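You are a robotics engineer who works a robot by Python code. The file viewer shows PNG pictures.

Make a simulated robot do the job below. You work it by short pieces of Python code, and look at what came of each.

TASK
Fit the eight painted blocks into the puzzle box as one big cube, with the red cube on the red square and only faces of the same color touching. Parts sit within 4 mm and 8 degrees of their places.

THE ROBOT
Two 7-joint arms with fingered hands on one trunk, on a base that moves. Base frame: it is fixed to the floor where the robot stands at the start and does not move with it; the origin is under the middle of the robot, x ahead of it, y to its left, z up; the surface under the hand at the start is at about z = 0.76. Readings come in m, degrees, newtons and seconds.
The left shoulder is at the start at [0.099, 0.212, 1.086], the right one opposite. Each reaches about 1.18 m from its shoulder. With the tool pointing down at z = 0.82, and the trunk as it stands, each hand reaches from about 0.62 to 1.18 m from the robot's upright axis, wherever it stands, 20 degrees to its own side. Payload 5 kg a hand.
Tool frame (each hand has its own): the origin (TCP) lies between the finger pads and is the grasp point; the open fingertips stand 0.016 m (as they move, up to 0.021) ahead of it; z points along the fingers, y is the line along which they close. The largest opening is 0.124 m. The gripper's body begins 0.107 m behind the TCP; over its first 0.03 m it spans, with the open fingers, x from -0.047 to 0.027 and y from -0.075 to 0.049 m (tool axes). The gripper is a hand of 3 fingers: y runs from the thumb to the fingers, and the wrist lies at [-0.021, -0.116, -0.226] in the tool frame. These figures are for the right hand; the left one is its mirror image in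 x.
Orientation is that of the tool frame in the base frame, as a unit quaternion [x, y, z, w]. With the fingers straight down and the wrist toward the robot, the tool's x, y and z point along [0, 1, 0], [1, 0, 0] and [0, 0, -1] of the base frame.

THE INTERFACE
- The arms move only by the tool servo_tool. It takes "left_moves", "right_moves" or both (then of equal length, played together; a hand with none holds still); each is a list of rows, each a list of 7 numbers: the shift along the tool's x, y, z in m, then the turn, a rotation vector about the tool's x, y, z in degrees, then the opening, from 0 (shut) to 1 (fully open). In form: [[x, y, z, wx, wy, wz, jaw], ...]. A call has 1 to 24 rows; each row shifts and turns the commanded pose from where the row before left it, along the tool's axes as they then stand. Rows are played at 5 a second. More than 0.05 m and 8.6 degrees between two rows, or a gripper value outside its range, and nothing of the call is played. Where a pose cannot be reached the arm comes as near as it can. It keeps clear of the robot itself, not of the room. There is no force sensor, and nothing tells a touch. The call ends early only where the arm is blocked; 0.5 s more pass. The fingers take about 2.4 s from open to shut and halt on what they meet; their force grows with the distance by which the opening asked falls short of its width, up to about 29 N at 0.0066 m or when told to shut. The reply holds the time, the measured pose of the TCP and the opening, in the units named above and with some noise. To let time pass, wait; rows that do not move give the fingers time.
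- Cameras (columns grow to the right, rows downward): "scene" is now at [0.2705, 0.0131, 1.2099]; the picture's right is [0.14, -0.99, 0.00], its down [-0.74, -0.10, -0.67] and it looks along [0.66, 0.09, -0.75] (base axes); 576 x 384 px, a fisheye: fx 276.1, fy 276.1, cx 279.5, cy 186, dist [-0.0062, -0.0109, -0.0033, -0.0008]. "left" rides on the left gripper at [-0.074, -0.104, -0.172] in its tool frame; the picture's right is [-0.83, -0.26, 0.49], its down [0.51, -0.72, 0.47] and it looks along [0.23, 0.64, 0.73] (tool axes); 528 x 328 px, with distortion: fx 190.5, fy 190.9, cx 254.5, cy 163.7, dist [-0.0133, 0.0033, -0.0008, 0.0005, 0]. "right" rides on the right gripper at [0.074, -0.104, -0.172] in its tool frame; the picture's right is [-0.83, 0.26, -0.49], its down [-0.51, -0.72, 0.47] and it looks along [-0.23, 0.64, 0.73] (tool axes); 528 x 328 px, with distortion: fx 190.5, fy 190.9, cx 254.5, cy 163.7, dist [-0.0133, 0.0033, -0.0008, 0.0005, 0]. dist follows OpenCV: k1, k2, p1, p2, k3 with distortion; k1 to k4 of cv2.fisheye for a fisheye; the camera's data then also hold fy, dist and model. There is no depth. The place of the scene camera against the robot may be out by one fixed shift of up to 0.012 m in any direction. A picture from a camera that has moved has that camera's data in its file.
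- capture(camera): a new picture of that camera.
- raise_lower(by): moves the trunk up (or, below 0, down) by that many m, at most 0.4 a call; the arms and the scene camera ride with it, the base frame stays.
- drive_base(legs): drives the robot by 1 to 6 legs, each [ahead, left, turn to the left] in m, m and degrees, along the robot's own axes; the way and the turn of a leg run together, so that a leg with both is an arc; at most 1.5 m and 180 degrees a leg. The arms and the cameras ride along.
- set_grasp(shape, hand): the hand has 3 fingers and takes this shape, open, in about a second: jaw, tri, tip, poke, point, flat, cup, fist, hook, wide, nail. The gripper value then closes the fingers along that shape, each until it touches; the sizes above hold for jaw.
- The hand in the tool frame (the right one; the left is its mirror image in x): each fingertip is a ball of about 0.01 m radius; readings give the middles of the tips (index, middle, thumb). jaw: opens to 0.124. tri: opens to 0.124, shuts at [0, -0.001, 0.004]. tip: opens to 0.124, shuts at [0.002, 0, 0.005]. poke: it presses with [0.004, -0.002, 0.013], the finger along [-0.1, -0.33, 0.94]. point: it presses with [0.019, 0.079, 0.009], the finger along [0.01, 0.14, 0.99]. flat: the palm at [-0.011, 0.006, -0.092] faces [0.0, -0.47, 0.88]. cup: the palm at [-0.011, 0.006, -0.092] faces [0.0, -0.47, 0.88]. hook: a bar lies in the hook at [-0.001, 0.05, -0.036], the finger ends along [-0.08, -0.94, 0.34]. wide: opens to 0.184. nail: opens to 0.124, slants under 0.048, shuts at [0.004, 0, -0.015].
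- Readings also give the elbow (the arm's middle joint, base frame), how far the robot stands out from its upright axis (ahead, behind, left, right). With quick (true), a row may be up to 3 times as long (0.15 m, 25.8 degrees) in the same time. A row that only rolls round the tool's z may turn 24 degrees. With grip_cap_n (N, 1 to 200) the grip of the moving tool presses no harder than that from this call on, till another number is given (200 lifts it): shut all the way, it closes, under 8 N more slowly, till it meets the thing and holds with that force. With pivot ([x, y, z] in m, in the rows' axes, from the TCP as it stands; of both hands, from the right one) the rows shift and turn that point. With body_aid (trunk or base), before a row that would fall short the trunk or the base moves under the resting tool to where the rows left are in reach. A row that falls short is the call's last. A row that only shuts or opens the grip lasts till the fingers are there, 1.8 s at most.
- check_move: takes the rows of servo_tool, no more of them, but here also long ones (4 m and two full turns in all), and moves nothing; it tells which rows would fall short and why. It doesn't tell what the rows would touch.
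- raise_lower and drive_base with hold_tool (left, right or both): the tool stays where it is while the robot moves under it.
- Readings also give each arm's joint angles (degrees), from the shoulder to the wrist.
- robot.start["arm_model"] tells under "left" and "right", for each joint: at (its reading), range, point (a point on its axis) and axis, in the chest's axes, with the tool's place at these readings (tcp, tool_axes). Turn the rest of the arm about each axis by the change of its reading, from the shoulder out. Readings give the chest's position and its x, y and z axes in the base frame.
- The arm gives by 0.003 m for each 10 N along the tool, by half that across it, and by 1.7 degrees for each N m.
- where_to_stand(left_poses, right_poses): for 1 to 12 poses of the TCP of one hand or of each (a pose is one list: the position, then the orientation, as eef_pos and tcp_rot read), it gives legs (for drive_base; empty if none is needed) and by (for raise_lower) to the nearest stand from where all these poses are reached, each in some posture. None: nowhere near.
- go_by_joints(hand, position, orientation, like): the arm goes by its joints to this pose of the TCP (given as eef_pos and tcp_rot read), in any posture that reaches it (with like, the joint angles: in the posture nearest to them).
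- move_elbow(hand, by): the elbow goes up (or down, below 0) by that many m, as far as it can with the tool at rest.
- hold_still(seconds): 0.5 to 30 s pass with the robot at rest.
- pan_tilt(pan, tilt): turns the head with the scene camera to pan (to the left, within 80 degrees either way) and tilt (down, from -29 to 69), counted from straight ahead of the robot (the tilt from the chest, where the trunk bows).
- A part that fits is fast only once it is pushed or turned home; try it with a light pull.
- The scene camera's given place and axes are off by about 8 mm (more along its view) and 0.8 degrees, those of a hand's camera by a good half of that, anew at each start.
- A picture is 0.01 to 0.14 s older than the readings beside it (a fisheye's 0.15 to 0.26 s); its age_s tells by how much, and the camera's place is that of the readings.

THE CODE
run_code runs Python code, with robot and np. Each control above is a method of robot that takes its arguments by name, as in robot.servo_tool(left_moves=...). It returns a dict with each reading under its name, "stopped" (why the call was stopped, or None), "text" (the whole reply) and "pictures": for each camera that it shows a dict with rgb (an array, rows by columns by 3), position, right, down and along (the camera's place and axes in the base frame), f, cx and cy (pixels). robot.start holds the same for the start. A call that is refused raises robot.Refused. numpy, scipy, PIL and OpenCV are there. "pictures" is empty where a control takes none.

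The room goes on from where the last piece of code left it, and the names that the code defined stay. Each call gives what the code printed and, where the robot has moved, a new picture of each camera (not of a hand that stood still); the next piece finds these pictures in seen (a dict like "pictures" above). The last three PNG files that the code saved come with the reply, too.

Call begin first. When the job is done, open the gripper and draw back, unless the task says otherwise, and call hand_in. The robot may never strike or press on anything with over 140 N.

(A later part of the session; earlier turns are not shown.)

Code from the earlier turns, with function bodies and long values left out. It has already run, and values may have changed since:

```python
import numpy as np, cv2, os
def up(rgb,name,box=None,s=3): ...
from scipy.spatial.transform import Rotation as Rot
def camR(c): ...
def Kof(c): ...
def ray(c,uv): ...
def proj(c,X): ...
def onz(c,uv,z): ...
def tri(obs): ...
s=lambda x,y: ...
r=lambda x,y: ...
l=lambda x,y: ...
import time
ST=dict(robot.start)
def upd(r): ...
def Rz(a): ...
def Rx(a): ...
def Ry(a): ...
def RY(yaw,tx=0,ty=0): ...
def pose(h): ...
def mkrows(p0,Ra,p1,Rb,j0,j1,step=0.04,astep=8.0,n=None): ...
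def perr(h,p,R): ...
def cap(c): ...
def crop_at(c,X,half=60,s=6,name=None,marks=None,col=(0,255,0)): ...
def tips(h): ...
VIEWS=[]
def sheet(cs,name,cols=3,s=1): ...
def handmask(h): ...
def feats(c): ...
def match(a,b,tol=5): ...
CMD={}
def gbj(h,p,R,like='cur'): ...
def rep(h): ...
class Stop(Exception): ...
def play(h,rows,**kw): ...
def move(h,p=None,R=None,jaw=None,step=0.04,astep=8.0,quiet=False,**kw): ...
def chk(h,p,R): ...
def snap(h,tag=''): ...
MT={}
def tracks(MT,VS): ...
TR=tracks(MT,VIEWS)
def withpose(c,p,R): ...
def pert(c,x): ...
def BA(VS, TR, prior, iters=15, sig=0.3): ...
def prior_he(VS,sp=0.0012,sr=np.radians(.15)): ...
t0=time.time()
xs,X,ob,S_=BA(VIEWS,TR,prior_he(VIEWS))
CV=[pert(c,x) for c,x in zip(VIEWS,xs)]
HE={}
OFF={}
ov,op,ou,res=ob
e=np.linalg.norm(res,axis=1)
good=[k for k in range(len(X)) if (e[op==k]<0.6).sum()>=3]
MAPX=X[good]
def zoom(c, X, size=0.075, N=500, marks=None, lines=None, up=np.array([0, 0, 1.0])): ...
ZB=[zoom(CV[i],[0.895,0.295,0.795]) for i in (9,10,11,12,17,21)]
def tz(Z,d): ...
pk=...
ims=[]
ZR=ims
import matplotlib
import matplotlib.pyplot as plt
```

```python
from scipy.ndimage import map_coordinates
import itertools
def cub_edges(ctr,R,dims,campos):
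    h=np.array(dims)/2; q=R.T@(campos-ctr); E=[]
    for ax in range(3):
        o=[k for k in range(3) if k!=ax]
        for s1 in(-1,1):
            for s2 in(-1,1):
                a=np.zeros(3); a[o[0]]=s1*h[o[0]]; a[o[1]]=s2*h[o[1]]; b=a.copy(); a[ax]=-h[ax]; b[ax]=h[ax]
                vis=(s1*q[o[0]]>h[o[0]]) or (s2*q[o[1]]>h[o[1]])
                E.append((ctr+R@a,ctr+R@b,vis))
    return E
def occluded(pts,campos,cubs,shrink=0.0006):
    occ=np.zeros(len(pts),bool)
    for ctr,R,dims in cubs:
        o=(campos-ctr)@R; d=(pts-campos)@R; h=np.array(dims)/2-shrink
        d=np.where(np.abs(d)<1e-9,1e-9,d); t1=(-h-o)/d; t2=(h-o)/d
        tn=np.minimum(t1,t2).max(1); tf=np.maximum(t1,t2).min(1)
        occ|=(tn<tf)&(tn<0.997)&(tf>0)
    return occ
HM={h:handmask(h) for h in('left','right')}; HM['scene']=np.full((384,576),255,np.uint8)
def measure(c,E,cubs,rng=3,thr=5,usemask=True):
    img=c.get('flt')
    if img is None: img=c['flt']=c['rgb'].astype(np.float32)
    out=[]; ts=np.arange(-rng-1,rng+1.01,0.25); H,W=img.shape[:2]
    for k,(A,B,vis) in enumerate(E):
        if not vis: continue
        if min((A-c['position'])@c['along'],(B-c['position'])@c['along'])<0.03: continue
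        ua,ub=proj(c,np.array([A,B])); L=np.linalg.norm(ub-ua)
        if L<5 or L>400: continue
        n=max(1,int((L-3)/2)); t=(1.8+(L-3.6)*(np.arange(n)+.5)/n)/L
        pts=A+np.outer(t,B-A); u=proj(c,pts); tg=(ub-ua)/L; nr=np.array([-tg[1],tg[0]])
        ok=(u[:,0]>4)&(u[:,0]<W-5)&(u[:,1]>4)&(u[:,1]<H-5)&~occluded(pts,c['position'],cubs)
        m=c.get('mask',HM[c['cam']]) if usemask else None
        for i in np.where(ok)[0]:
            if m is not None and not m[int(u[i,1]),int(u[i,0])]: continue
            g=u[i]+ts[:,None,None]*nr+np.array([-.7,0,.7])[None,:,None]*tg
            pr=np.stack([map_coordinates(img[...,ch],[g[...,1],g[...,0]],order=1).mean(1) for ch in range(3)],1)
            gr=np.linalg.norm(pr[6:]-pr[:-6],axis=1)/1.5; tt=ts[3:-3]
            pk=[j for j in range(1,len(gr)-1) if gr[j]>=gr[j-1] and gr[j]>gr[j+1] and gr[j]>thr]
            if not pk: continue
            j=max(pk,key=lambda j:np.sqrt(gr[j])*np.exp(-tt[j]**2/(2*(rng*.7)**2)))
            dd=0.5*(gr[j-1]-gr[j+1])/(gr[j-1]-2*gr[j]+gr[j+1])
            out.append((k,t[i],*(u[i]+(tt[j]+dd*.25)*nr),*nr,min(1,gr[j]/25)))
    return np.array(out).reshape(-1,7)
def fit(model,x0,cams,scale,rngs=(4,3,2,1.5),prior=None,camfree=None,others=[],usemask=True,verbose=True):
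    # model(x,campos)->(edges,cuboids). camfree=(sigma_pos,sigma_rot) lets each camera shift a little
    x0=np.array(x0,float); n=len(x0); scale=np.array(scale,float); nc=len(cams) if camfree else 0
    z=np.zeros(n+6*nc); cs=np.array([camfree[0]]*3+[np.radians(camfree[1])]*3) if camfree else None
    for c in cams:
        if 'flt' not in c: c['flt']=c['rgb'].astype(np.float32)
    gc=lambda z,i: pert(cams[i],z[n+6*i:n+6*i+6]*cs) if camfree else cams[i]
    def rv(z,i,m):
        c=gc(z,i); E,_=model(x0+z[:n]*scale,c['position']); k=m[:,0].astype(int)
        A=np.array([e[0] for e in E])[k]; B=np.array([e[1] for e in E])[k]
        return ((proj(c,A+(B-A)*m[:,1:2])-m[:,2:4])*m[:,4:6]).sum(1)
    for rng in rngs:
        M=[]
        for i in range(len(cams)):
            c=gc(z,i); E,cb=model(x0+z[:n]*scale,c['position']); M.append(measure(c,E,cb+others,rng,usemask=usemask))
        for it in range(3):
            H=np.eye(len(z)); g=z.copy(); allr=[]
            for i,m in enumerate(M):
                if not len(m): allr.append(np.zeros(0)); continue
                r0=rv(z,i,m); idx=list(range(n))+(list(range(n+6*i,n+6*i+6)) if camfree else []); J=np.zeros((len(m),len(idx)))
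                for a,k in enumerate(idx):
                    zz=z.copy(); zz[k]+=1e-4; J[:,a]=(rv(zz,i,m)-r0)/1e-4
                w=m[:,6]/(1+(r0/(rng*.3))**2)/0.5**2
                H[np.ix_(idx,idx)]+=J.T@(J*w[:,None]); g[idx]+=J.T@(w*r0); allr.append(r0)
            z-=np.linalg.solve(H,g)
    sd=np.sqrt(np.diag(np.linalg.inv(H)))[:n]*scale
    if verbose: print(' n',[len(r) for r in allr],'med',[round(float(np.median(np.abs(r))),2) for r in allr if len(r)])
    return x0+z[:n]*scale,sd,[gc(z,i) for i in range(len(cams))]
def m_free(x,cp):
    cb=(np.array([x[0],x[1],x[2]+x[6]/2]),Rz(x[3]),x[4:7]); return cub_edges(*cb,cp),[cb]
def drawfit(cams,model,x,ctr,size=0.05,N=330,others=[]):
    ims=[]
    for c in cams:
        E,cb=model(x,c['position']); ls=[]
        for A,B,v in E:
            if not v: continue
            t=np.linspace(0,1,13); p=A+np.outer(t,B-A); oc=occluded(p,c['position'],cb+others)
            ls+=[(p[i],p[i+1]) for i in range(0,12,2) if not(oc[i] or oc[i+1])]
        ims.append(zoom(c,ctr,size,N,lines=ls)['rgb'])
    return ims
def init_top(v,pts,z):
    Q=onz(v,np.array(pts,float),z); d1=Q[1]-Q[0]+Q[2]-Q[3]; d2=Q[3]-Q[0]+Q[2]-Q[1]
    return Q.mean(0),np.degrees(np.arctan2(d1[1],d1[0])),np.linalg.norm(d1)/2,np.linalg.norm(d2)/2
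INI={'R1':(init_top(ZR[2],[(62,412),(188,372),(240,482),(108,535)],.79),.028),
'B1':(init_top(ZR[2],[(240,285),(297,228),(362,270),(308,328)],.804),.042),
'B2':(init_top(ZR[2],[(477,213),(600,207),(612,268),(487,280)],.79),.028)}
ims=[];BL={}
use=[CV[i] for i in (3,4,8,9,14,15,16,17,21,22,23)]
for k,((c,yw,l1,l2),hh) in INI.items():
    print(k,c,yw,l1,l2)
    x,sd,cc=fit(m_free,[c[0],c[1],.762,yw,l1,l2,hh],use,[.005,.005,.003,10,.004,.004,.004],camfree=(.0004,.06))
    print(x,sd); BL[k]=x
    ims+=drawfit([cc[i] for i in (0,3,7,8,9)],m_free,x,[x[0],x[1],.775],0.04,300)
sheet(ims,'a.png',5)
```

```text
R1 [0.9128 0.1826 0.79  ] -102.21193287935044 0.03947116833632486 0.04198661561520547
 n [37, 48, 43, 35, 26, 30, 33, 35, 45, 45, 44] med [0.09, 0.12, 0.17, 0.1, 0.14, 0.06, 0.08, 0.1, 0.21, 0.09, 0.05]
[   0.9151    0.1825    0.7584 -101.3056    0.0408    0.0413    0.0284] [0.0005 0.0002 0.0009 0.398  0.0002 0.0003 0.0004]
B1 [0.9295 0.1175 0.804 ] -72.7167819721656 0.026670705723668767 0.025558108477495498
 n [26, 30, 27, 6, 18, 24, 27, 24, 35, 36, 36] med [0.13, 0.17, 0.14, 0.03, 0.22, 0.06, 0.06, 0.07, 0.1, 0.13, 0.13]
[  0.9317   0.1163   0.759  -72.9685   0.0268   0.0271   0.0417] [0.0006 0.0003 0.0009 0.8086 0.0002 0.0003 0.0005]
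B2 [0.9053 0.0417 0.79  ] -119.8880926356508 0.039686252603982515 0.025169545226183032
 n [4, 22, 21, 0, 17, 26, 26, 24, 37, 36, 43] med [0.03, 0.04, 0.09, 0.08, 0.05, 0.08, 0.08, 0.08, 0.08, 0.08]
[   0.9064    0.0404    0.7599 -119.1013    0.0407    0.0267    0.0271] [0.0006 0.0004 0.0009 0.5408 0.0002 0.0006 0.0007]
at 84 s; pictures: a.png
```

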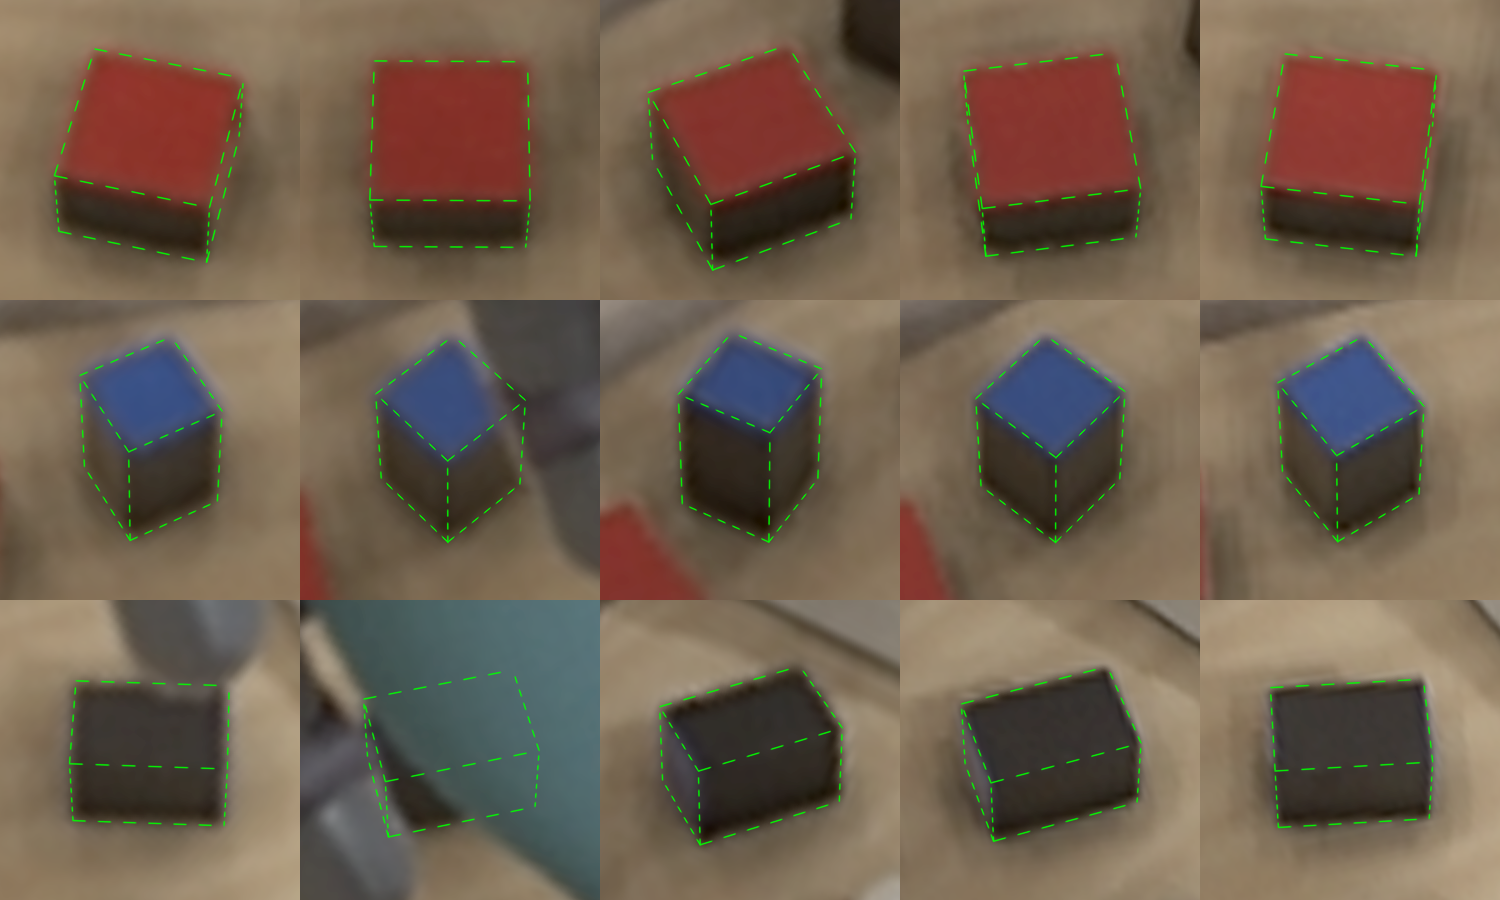

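```python
A_=0.042;B_=0.028;ZT=0.759
def boxparts(x):
    ox,oy,yaw,zf,W,Hw,t,hr,p,tr=x; R=Rz(yaw); o=np.array([ox,oy,zf]); d=zf-ZT
    def cb(lo,hi): lo=np.array(lo);hi=np.array(hi); return (o+R@((lo+hi)/2),R,hi-lo)
    return o,R,[cb([0,-W,-d],[t,t,Hw]),cb([-W,0,-d],[t,t,Hw]),cb([-W-tr,-W-tr,-d],[-W,t,hr]),cb([-W-tr,-W-tr,-d],[t,-W,hr]),cb([-W,-W,-d],[0,0,0])]
def m_box(x,cp):
    ox,oy,yaw,zf,W,Hw,t,hr,p,tr=x; o,R,cb=boxparts(x); d=zf-ZT
    L=[([0,0,0],[0,-W,0]),([0,0,0],[-W,0,0]),([-p,0,0],[-p,-W,0]),([0,-p,0],[-W,-p,0]),
       ([-W,0,hr],[-W,-W,hr]),([0,-W,hr],[-W,-W,hr]),
       ([t,t,Hw],[t,-W,Hw]),([t,t,Hw],[-W,t,Hw]),([t,-W,Hw],[t,-W,hr]),([-W,t,Hw],[-W,t,hr]),
       ([-W-tr,t,-d],[-W-tr,-W-tr,-d]),([t,-W-tr,-d],[-W-tr,-W-tr,-d]),([-W,0,Hw],[-W,0,hr]),([0,-W,Hw],[0,-W,hr]),([0,-W,0],[-W,-W,0])]
    q=R.T@(cp-o)
    vis=[True]*len(L); vis[12]=q[1]<-0.01; vis[13]=q[1]>-W+.01; vis[14]=q[1]>-W+.02; vis[5]=q[1]<-W-.01; vis[11]=q[1]<-W-.02; vis[8]=q[1]<-W-.01
    return [(o+R@np.array(a),o+R@np.array(b),v) for (a,b),v in zip(L,vis)],cb
use=[CV[i] for i in (2,3,4,8,9,10,11,12,16,17,21,22,23)]
xb,sd,cc=fit(m_box,[.9295,.3335,0,.766,.072,.07,.006,.006,.042,.006],use,[.003,.003,2,.003,.003,.003,.002,.003,.002,.002],rngs=(2.5,2,1.5),camfree=(.0004,.06))
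print(xb,sd)
sheet(drawfit([cc[i] for i in (4,5,6,7,9,10)],m_box,xb,[.895,.295,.795],.075,500),'a.png')
```

```text
n [127, 165, 216, 185, 181, 172, 172, 151, 105, 70, 109, 140, 129] med [0.19, 0.22, 0.16, 0.17, 0.32, 0.25, 0.32, 0.24, 0.28, 0.17, 0.17, 0.23, 0.26]
[0.9297 0.3354 2.7019 0.7691 0.0736 0.0694 0.0061 0.0078 0.0433 0.0061] [0.0004 0.0003 0.0958 0.0005 0.0002 0.0004 0.0002 0.0004 0.0001 0.0002]
at 84 s; pictures: a.png
```

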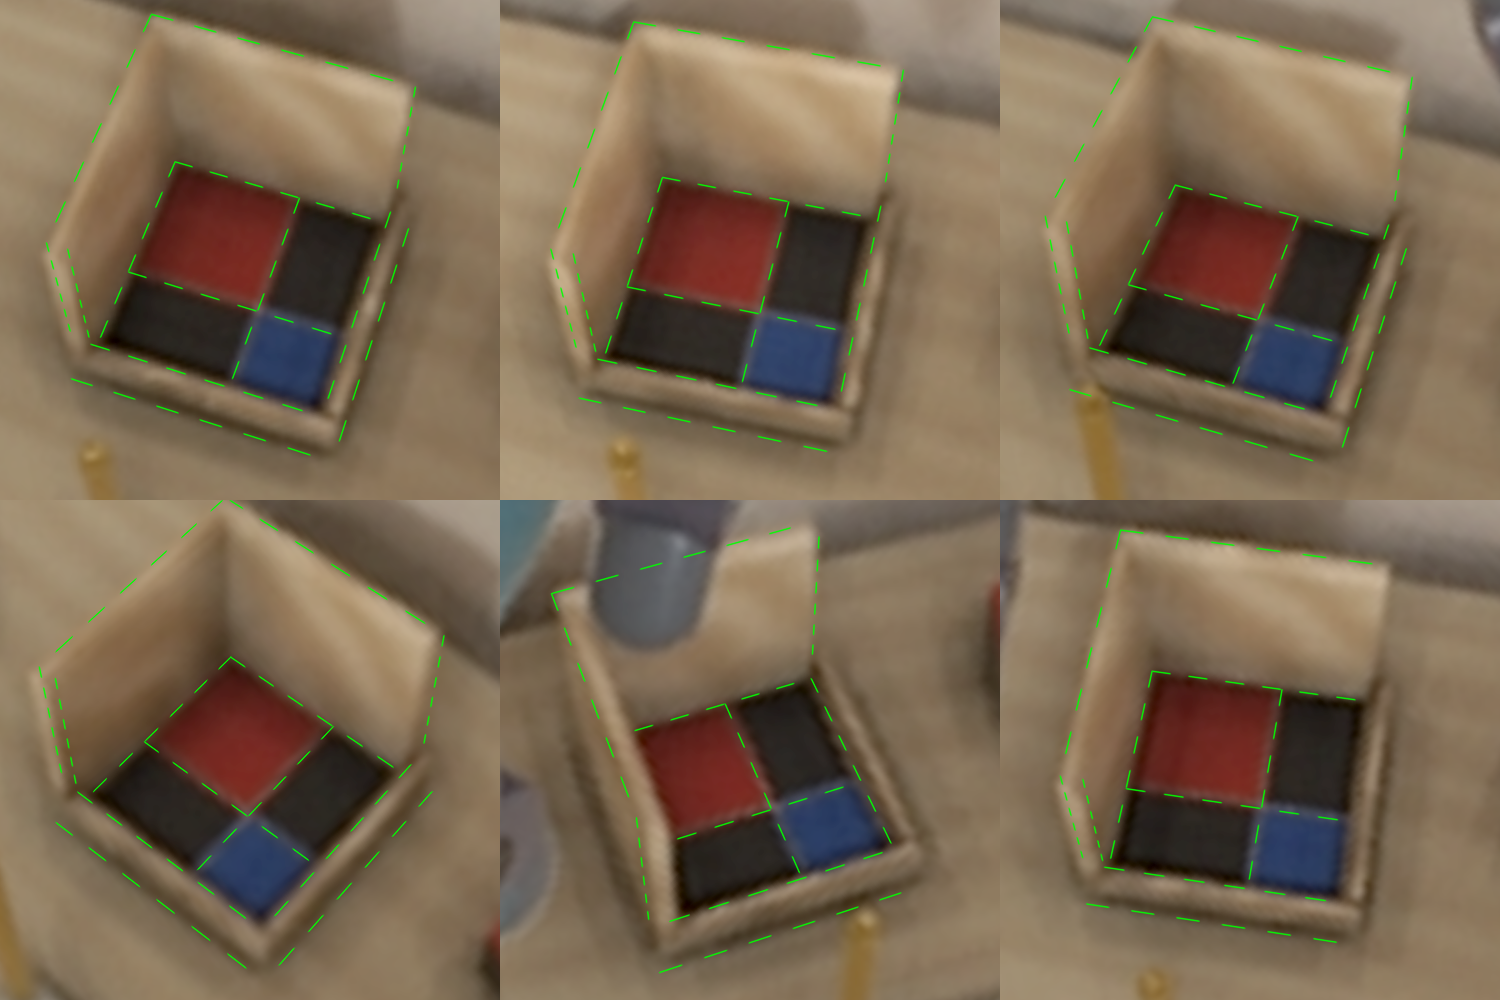

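```python
move('left',[0.6,0.5,1.1],RY(0))
move('right',[0.52,0.0,1.15],RY(90))
upd(robot.pan_tilt(pan=0,tilt=8))
def toolview(c,h,xt=0.0,sc=3000,yr=(-0.11,0.11),zr=(-0.13,0.04)):
    p,R=pose(h); yy,zz=np.meshgrid(np.arange(yr[1],yr[0],-1/sc),np.arange(zr[0],zr[1],1/sc))
    Q=np.stack([np.full_like(yy,xt),yy,zz],-1).reshape(-1,3)@R.T+p
    uv=proj(c,Q).reshape(*yy.shape,2).astype(np.float32); im=cv2.remap(c['rgb'],uv[...,0],uv[...,1],cv2.INTER_CUBIC)
    for y in np.arange(-0.1,0.101,0.02): cv2.line(im,(int((yr[1]-y)*sc),0),(int((yr[1]-y)*sc),2000),(255,255,0) if abs(y)<1e-6 else (0,160,0),1)
    for z in np.arange(-0.12,0.041,0.02): cv2.line(im,(0,int((z-zr[0])*sc)),(2000,int((z-zr[0])*sc)),(255,255,0) if abs(z)<1e-6 else (0,160,0),1)
    for t in ST[h+'_fingertips']: cv2.circle(im,(int((yr[1]-t[1])*sc),int((t[2]-zr[0])*sc)),int(.01*sc),(255,0,0),1)
    return im
ims=[];SH=[]
for sh,j in [('tip',0.35),('tip',0.23),('point',1.0),('point',0.0),('poke',1.0),('poke',0.0)]:
    if ST['right_shape']!=sh: upd(robot.set_grasp(shape=sh,hand='right'))
    play('right',[[0,0,0,0,0,0,j]]); upd(robot.hold_still(seconds=0.6))
    c=cap('scene'); print(sh,j,ST['right_width'],ST['right_fingertips'])
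    c=withpose(c,c['position']+np.array([0,0.0062,-0.005]),camR(c)); SH.append((c,pose('right'),ST['right_fingertips']))
    ims.append(toolview(c,'right'))
sheet(ims,'a.png',2)
```

```text
left cmd [0.6 0.5 1.1] cmd-meas mm [ 0.1 -0.1 -1. ] deg [ 0.1  0.2 -0.1] w 0.0298 q [ 11  91  57 116  88 -85  27] elb [0.13 0.69 1.11]
right cmd [ 0.52 -0.    1.15] cmd-meas mm [-0.4 -0.   0.7] deg [ 0.   0.2 -0.2] w 0.0283 q [134  40 -60 118 117 -80  -4] elb [ 0.48 -0.5   1.16]
tip 0.35 0.0386 [[0.0005, 0.031, 0.006], [-0.0136, -0.0044, -0.0559], [-0.0004, -0.0316, 0.0044]]
tip 0.23 0.0275 [[0.0013, 0.0237, 0.0055], [-0.0131, -0.0041, -0.0565], [-0.0004, -0.0247, 0.0044]]
point 1.0 0.0 [[0.0193, 0.0783, -0.0004], [-0.0143, -0.0084, -0.0702], [0.0224, 0.0367, -0.032]]
point 0.0 0.0 [[0.0193, 0.0783, -0.0004], [-0.0143, -0.0084, -0.0702], [0.0224, 0.0367, -0.032]]
poke 1.0 0.0 [[0.0052, 0.0007, 0.0043], [-0.0119, -0.0048, -0.0559], [0.0093, -0.0042, -0.0487]]
poke 0.0 0.0 [[0.0052, 0.0007, 0.0043], [-0.0119, -0.0048, -0.0559], [0.0093, -0.0042, -0.0487]]
at 104 s; pictures: scene, right, left, a.png
```

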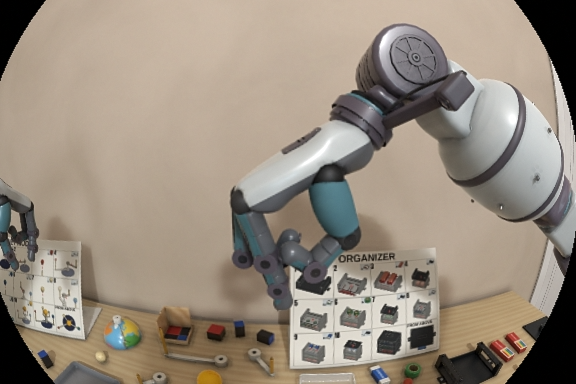

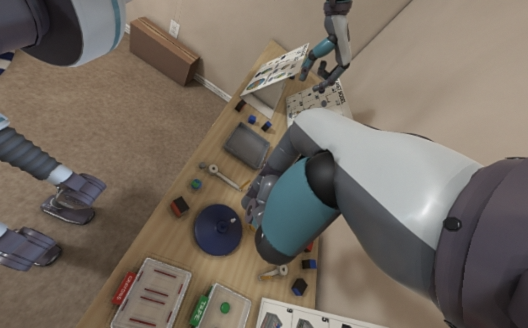

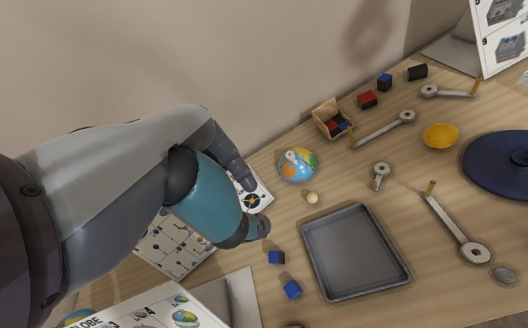

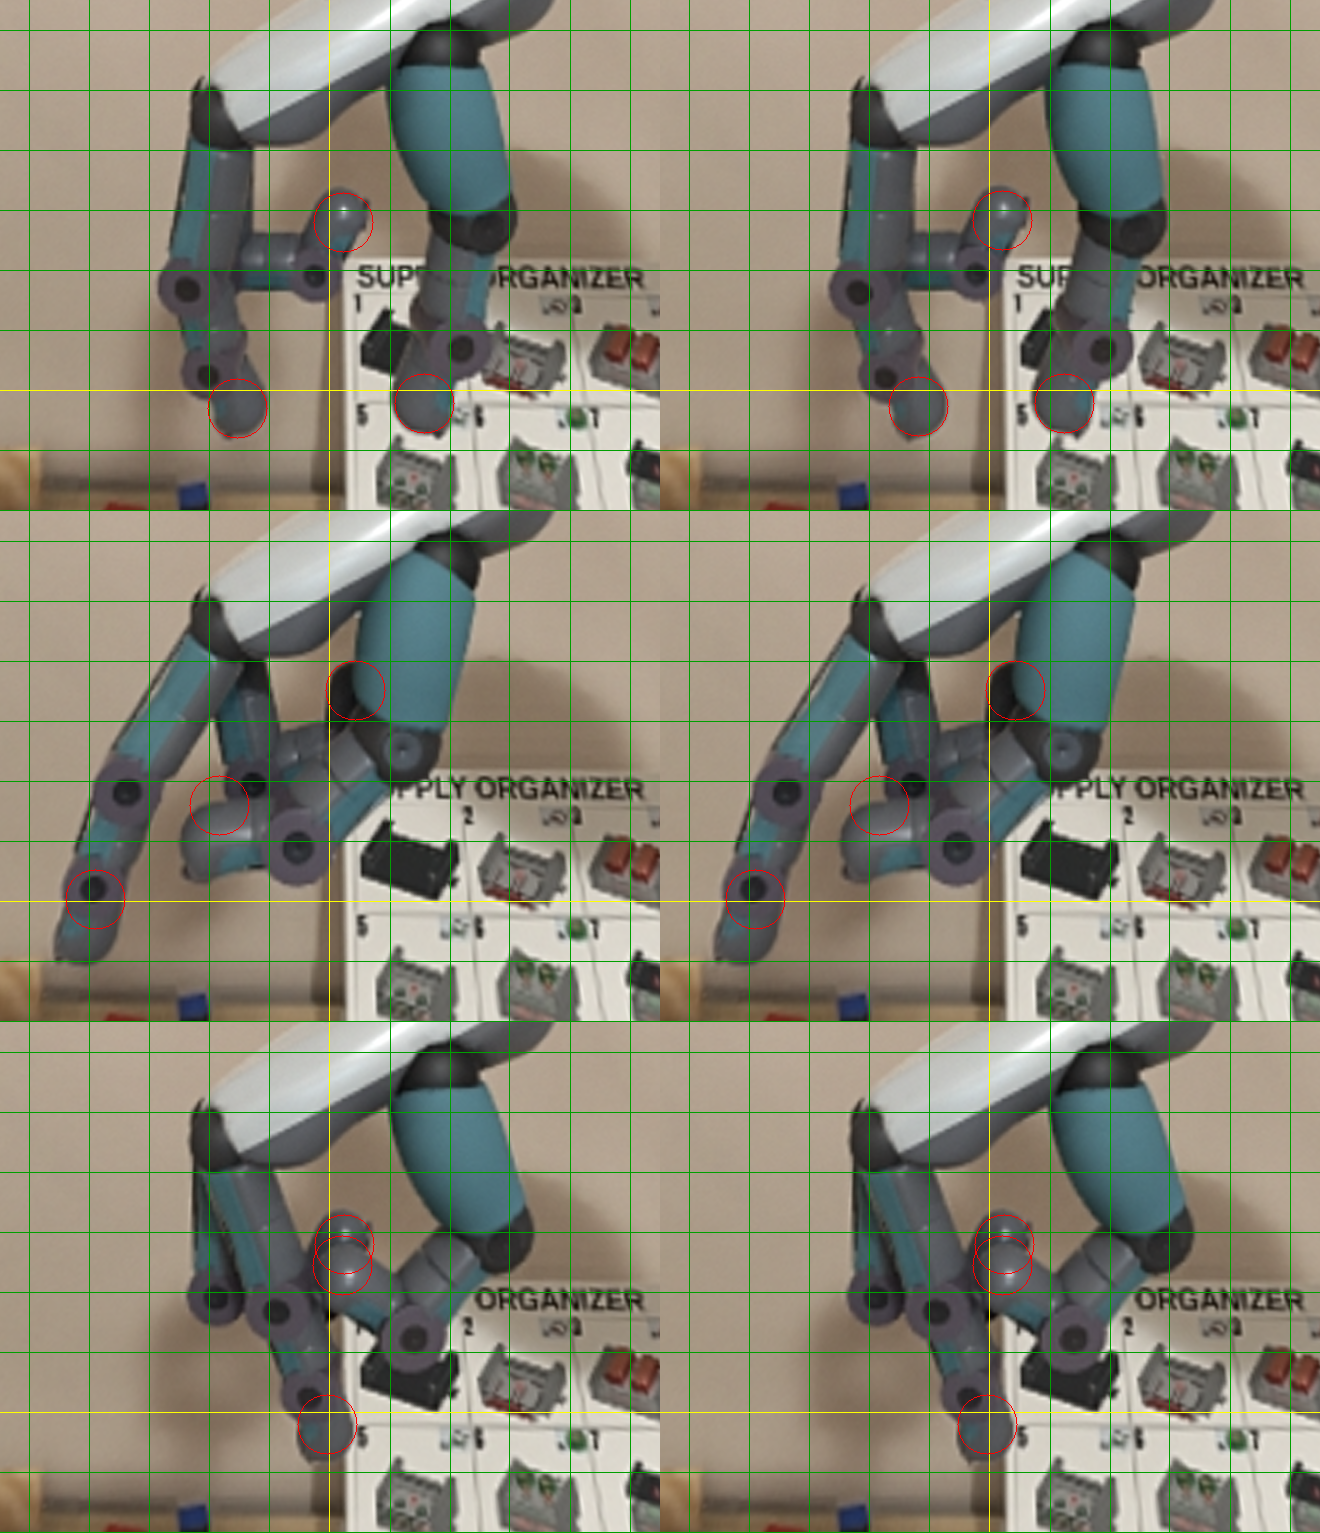

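```python
upd(robot.set_grasp(shape='tip',hand='right')); play('right',[[0,0,0,0,0,0,0.6]])
upd(robot.pan_tilt(pan=-15,tilt=45))
def look(h):
    upd(robot.hold_still(seconds=0.5))
    c=dict(cap(h)); c['cam']=h
    c1=pert(c,OFF[h]); p,R=pose(h)
    p2=p+R@HE[h][0]; R2=R@HE[h][1]
    pos=0.55*c1['position']+0.45*p2; Rc=Rot.from_matrix([camR(c1),R2]).mean([.6,.4]).as_matrix()
    c=withpose(c,pos,Rc); c['tips']=np.array(ST[h+'_fingertips']); c['width']=ST[h+'_width']
    c['mask']=dynmask(c)
    return c
def tcp_of(c):
    h=c['cam']; R=camR(c)@HE[h][1].T; return c['position']-R@HE[h][0],R
def dynmask(c):
    h=c['cam']; m=np.full((328,528),255,np.uint8)
    poly=np.array([[262,215],[275,175],[285,140],[292,100],[340,104],[420,124],[485,155],[528,145],[528,328],[425,328],[420,300],[370,262],[335,228],[285,258]],float)
    if h=='left': poly[:,0]=509-poly[:,0]; poly[poly[:,0]<0,0]=0
    cv2.fillPoly(m,[poly.astype(np.int32)],0)
    p,R=tcp_of(c); t=c['tips']; sx=1 if h=='right' else -1
    ch=[[(t[0],.0105),(t[0]+[0,.008,-.015],.012),(t[0]+[0,.013,-.043],.013),(np.array([.01*sx,.04,-.095]),.014)],
        [(t[2],.011),(t[2]+[0,-.011,-.021],.0135),(t[2]+[0,-.018,-.06],.017)]]
    for chain in ch:
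        for (a,ra),(b,rb) in zip(chain[:-1],chain[1:]):
            for s_ in np.linspace(0,1,10):
                q=p+R@(a+(b-a)*s_); rr=ra+(rb-ra)*s_; u=proj(c,q); z=(q-c['position'])@c['along']
                cv2.circle(m,(int(round(u[0])),int(round(u[1]))),int(190*rr/z*1.08+1.5),0,-1)
    return m
move('right',[0.56,-0.3,1.08],RY(45))
move('right',[0.54,-0.46,0.96],RY(45))
c1=look('right')
move('right',[0.50,-0.45,0.93],RY(10))
c2=look('right')
ZZ=[zoom(c,[0.505,-0.40,0.78],.1,600) for c in(c1,c2)]
sheet(ZZ,'a.png',2)
sheet([(c['rgb']*(0.5+0.5*c['mask'][...,None]/255)).astype(np.uint8) for c in(c1,c2)],'b.png',2)
```

```text
right cmd [ 0.56 -0.3   1.08] cmd-meas mm [ 0.6  0.2 -0.8] deg [-0.1 -0.2  0.2] w 0.0746 q [124  80 -57 126 106 -78   4] elb [ 0.21 -0.68  1.11]
right cmd [ 0.54 -0.46  0.96] cmd-meas mm [ 0.8  0.2 -0.2] deg [-0.  -0.1  0. ] w 0.0746 q [114  99 -67 121 113 -65 -25] elb [ 0.06 -0.69  1.11]
right cmd [ 0.5  -0.45  0.93] cmd-meas mm [-1.7 -0.5  0.2] deg [-0.1  0.2  0.2] w 0.0746 q [109 108 -66 136  86 -57  23] elb [-0.01 -0.67  1.14]
at 115 s; pictures: scene, right, a.png, b.png
```

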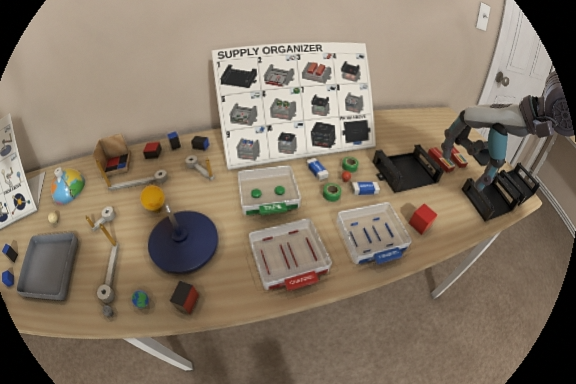

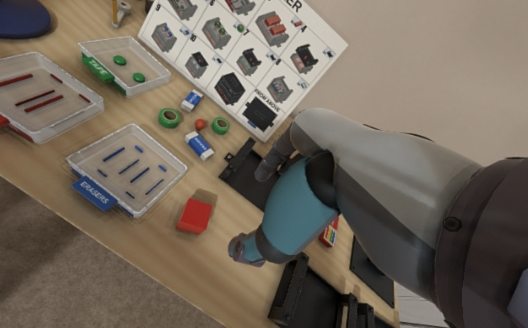

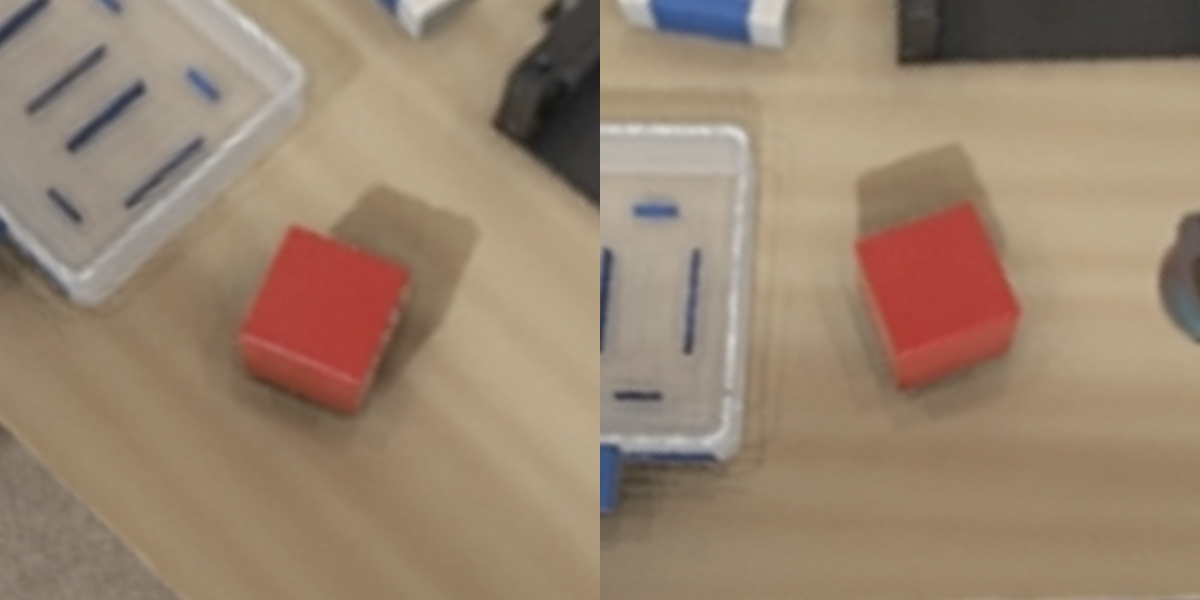

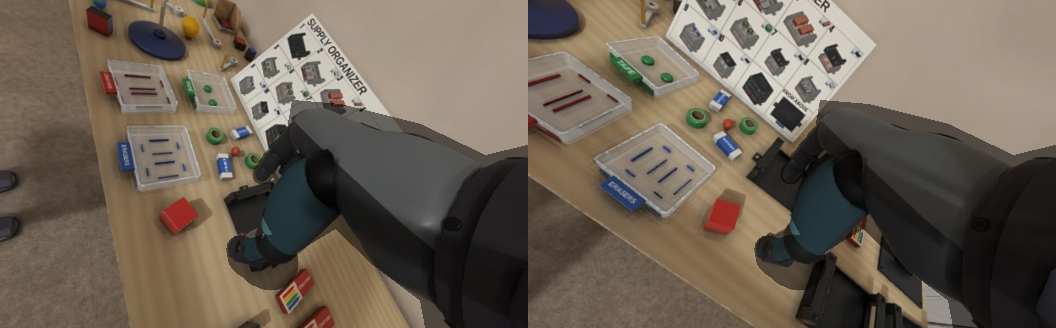

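```python
BIAS=-0.0006
def m_flat(dims,z0):
    dims=np.array(dims)
    def m(x,cp):
        cb=(np.array([x[0],x[1],z0+x[3]+dims[2]/2]),Rz(x[2]),dims+BIAS); return cub_edges(*cb,cp),[cb]
    return m
def fitflat(cams,dims,xy,yaw,z0=ZT,others=[],name='a.png',sc=(.005,.005,8,.0007),rngs=(5,3,2,1.5)):
    m=m_flat(dims,z0)
    x,sd,cc=fit(m,[xy[0],xy[1],yaw,0],cams,sc,rngs=rngs,camfree=(.0005,.07),others=others)
    print(' fit',x,'sd',sd)
    if name: sheet(drawfit(cc,m,x,[x[0],x[1],z0+dims[2]/2],.05,400,others),name,min(4,len(cams)))
    return x
c,yw,l1,l2=init_top(ZZ[0],[(293,227),(411,268),(362,384),(243,337)],ZT+A_); print(c,yw,l1,l2)
xr=fitflat([c1,c2],[A_]*3,c,yw)
x,sd,cc=fit(m_free,[xr[0],xr[1],ZT,xr[2],.042,.042,.042],[c1,c2],[.005,.005,.003,10,.004,.004,.004],camfree=(.0005,.07)); print(x,sd)
yaw=(xr[2]+45)%90-45; print(yaw)
chk('right',[xr[0],xr[1],0.80],RY(yaw))
for nm,d in {'bin corner':{0:(303,75),1:(145,128)},'bin front':{0:(82,297),1:(132,442)}}.items(): print(nm,tz(ZZ,d))
```

```text
[ 0.5048 -0.4118  0.801 ] -68.90737022302784 0.03976433751776427 0.04055458677570987
 n [68, 71] med [0.18, 0.31]
 fit [  0.5048  -0.4113 -70.675   -0.0003] sd [0.0005 0.0005 0.5207 0.0006]
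 n [67, 71] med [0.16, 0.13]
[  0.5055  -0.4112   0.7608 -70.5043   0.0417   0.0417   0.037 ] [0.0009 0.0005 0.0024 0.5059 0.0004 0.0005 0.0013]
19.32504180260095
every row is in reach
right fingertips at the last pose, as now bent (base frame): [[0.55, -0.396, 0.795], [0.505, -0.424, 0.856], [0.46, -0.427, 0.796]]
bin corner (array([ 0.5617, -0.3495,  0.7963]), np.float64(1.1))
bin front (array([ 0.4571, -0.3462,  0.7825]), np.float64(2.4))
at 115 s; pictures: scene, a.png
```

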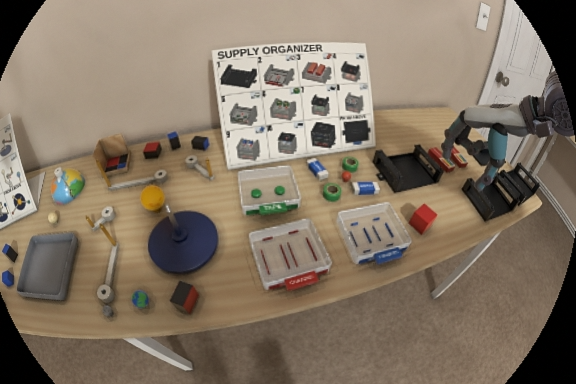

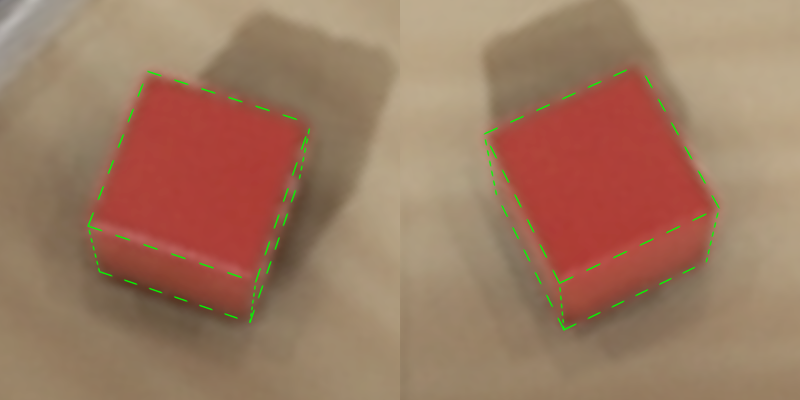

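```python
def rv(R): return Rot.from_matrix(R).as_rotvec(degrees=True)
def settle(h,p,R,tol=0.0009,n=2):
    for i in range(n+1):
        c=look(h); pe,Re=tcp_of(c); e=np.array(p)-pe; print('   settle err mm',np.round(e*1e3,1),'deg',np.round(rv(R@Re.T),2))
        if np.linalg.norm(e)<tol or i==n: return c
        assert np.linalg.norm(e)<0.007
        move(h,CMD[h][0]+e*0.9,quiet=True)
def intool(c,ctr,Rb=None):
    p,R=tcp_of(c); return R.T@(np.array(ctr)-p)
Rg=RY(yaw)
move('right',[xr[0],xr[1],0.85],Rg,jaw=0.55)
c3=look('right')
xr=fitflat([c1,c2,c3],[A_]*3,xr[:2],xr[2],name=None)
move('right',[xr[0],xr[1],0.797],Rg,step=0.012)
c4=settle('right',[xr[0],xr[1],0.797],Rg)
x=fitflat([c4],[A_]*3,xr[:2],xr[2]); print(intool(c4,[x[0],x[1],ZT+A_/2]),ST['right_fingertips'])
```

```text
right cmd [ 0.5048 -0.4113  0.85  ] cmd-meas mm [-0.9 -1.9  0.1] deg [ 0.2  0.  -0.2] w 0.068 q [105 105 -74 138  78 -48  20] elb [ 0.02 -0.68  1.13]
 n [68, 70, 73] med [0.18, 0.32, 0.14]
 fit [  0.5052  -0.4113 -70.9541  -0.0007] sd [0.0004 0.0004 0.4026 0.0005]
right cmd [ 0.5052 -0.4113  0.797 ] cmd-meas mm [2.7 0.2 0.2] deg [ 0.2  0.  -0.2] w 0.068 q [102 104 -79 137  70 -42  23] elb [ 0.03 -0.68  1.12]
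   settle err mm [1.  0.5 0.7] deg [ 0.16  0.04 -0.19]
   settle err mm [-1.6 -0.6 -0.1] deg [ 0.08  0.01 -0.17]
   settle err mm [-0.4  0.8  0.1] deg [ 0.17  0.06 -0.19]
 n [80] med [0.18]
 fit [  0.5051  -0.4117 -71.8424  -0.0004] sd [0.0007 0.0006 0.5079 0.0006]
[ 0.0005 -0.0004  0.0169] [[-0.0004, 0.0436, 0.0051], [-0.0121, -0.0047, -0.0573], [0.0, -0.044, 0.0036]]
at 120 s; pictures: scene, right, a.png
```

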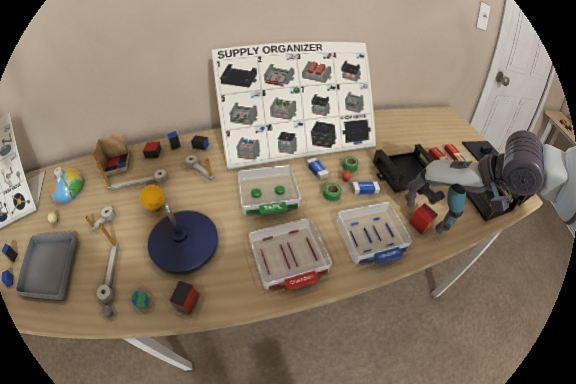

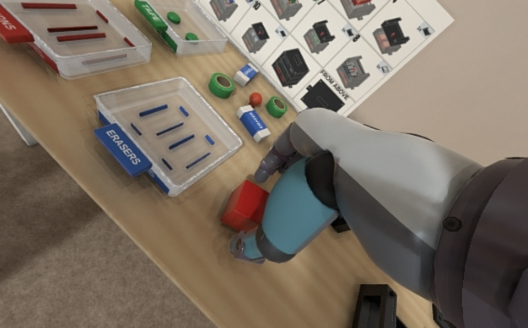

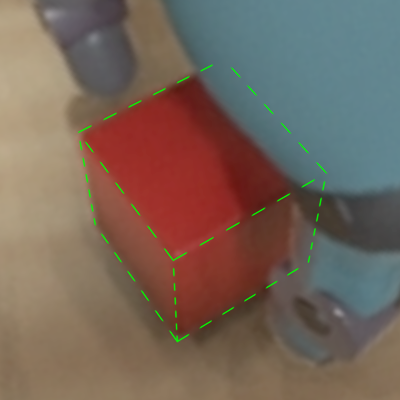

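```python
def m_6(dims,ctr,R):
    dims=np.array(dims)
    def m(x,cp):
        cb=(ctr+R@x[:3],R@Rot.from_rotvec(x[3:6],degrees=True).as_matrix(),dims+BIAS); return cub_edges(*cb,cp),[cb]
    return m
def inhand(c,dims,t0,Rt0=np.eye(3),extra=[],name='a.png',sc=(.002,.001,.002,2,4,2),others=[]):
    # dims along the tool's axes; returns centre and rotation in the tool frame
    p,R=tcp_of(c); m=m_6(dims,p+R@t0,R@Rt0)
    x,sd,cc=fit(m,np.zeros(6),[c]+extra,sc,rngs=(4,3,2,1.5),camfree=(.0005,.07) if extra else None,others=others)
    _,cb=m(x,c['position']); ctr,Rb,_=cb[0]; p,R=tcp_of(cc[0])
    t=R.T@(ctr-p); Rt=R.T@Rb
    print(' in hand mm',np.round(t*1e3,1),'deg',np.round(rv(Rt),1),'sd',np.round(sd[:3]*1e3,1),np.round(sd[3:],1))
    if name: sheet(drawfit(cc,m,x,ctr,.055,500,others),name,len(cc))
    return t,Rt
play('right',[[0,0,0,0,0,0,0.0]],grip_cap_n=7); upd(robot.hold_still(seconds=1.0)); print(ST['right_width'],ST['right_fingertips'])
c5=look('right'); t,Rt=inhand(c5,[A_]*3,np.array([0.0005,0,0.017]),name='b.png')
move('right',CMD['right'][0]+[0,0,0.02],step=0.007)
c6=look('right'); t,Rt=inhand(c6,[A_]*3,t,Rt); print(ST['right_width'],ST['right_fingertips'])
```

```text
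0.0367 [[0.0005, 0.0277, 0.005], [-0.0121, -0.0036, -0.0711], [0.0009, -0.0306, 0.0041]]
 n [57] med [0.08]
 in hand mm [-0.  -0.3 18.7] deg [-0.9 -0.   0.1] sd [0.3 0.6 1.1] [0.6 0.4 0.5]
right cmd [ 0.5046 -0.4113  0.8175] cmd-meas mm [-0.5 -1.8 -0.6] deg [ 0.1  0.2 -0.2] w 0.0367 q [102 104 -76 138  74 -44  21] elb [ 0.02 -0.68  1.13]
 n [56] med [0.1]
 in hand mm [-0.1 -0.2 18.8] deg [-0.8 -0.3 -0.2] sd [0.3 0.6 1.2] [0.6 0.4 0.5]
0.0367 [[0.0005, 0.0277, 0.005], [-0.0121, -0.0029, -0.0711], [0.0009, -0.0306, 0.0041]]
at 125 s; pictures: scene, right, b.png, a.png
```

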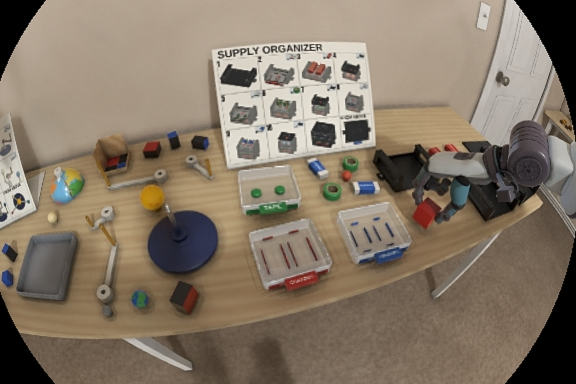

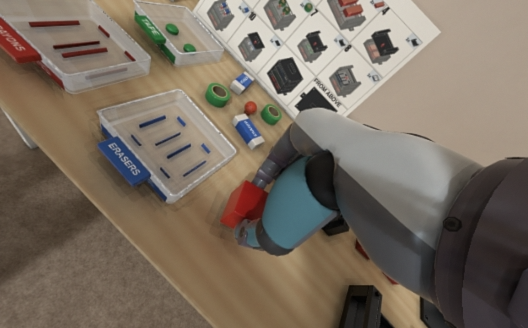

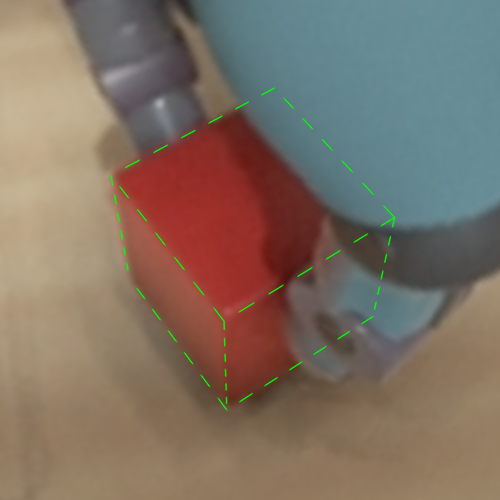

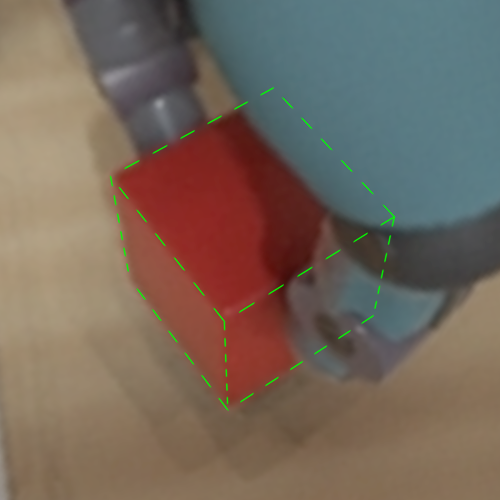

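```python
T_,RT_=t,Rt
move('right',[0.52,-0.41,0.97],step=0.03)
move('right',[0.62,-0.1,0.99],RY(50),step=0.03)
move('right',[0.78,0.2,0.98],RY(80),step=0.03)
YB=xb[2]
move('right',[0.9,0.283,0.93],RY(90+YB,-8),step=0.03)
upd(robot.pan_tilt(pan=22,tilt=38))
chk('left',[0.8,0.46,0.91],RY(0,-25))
move('left',[0.72,0.46,1.0],RY(0,-25))
move('left',[0.8,0.46,0.92],RY(0,-25))
cl=look('left'); cr=look('right')
```

```text
right cmd [ 0.52 -0.41  0.97] cmd-meas mm [-1.4 -2.1  1.5] deg [ 0.1  0.2 -0.2] w 0.0368 q [111 102 -59 135  93 -64  17] elb [ 0.04 -0.69  1.12]
right cmd [ 0.62 -0.1   0.99] cmd-meas mm [-3.  -1.8  0.1] deg [ 0.  -0.   0.1] w 0.0368 q [117  54 -61 126  85 -76  21] elb [ 0.4  -0.58  1.05]
right cmd [0.78 0.2  0.98] cmd-meas mm [ 1.8 -2.2  2.2] deg [ 0. -0. -0.] w 0.0368 q [121  12 -67  80  90 -75 -14] elb [ 0.57 -0.28  1.05]
right cmd [0.9   0.283 0.93 ] cmd-meas mm [ 2.1 -3.6  0.3] deg [-0.2  0.2 -0.3] w 0.0368 q [124  -8 -70  34 108 -72 -56] elb [ 0.57 -0.11  1.08]
every row is in reach
left fingertips at the last pose, as now bent (base frame): [[0.825, 0.459, 0.917], [0.772, 0.473, 0.961], [0.777, 0.46, 0.896]]
left cmd [0.72 0.46 1.  ] cmd-meas mm [-1.3  0.1 -0.5] deg [-0.1 -0.1  0.2] w 0.0298 q [-14  90  60 122  55 -48  46] elb [0.14 0.69 1.09]
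left cmd [0.8  0.46 0.92] cmd-meas mm [ 0.  -2.1 -0.2] deg [-0.1 -0.1  0.2] w 0.0298 q [-23 100  55 113  44 -36  59] elb [0.21 0.68 1.12]
at 141 s; pictures: scene, right, left
```

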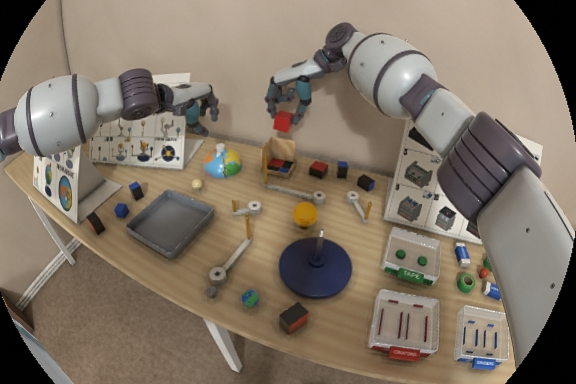

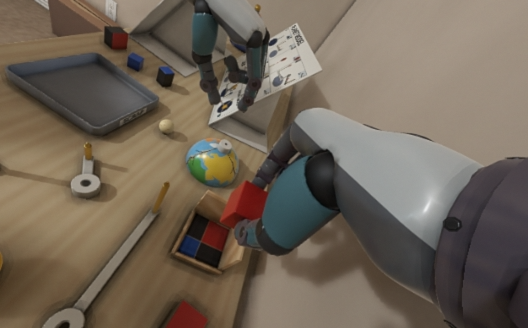

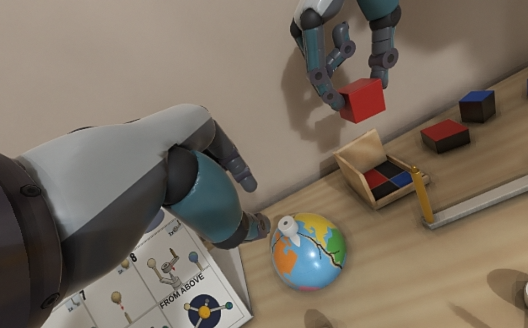

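```python
T_,RT_=inhand(cr,[A_]*3,T_,RT_,extra=[cl],name='b.png')
chk('right',[0.908,0.283,0.81],RY(90+YB,-8))
chk('right',[0.908,0.30,0.80],RY(90+YB,0))
sheet([toolview(cl,'right')],'a.png',1,2)
ZW=[zoom(CV[i],[1.0,0.05,0.80],.2,500) for i in (4,5,14,15,21,22)]
sheet(ZW,'c.png')
```

```text
n [56, 93] med [0.13, 0.2]
 in hand mm [ 0.2 -1.  16.3] deg [-0.3  1.1 -0.6] sd [0.5 0.4 0.6] [0.3 0.3 0.3]
every row is in reach
right fingertips at the last pose, as now bent (base frame): [[0.905, 0.312, 0.809], [0.92, 0.272, 0.88], [0.909, 0.254, 0.802]]
right hand would fall short: row 8 (row 8: the arm is stretched; short by 0.008 m and 1.0 degrees; the last pose is in reach with the trunk moved by -0.05 m; with body_aid the robot looks for a place from which the rows are in reach)
right fingertips at the last pose, as now bent (base frame): [[0.905, 0.328, 0.795], [0.92, 0.299, 0.871], [0.909, 0.27, 0.796]]
at 141 s; pictures: scene, b.png, a.png, c.png
```

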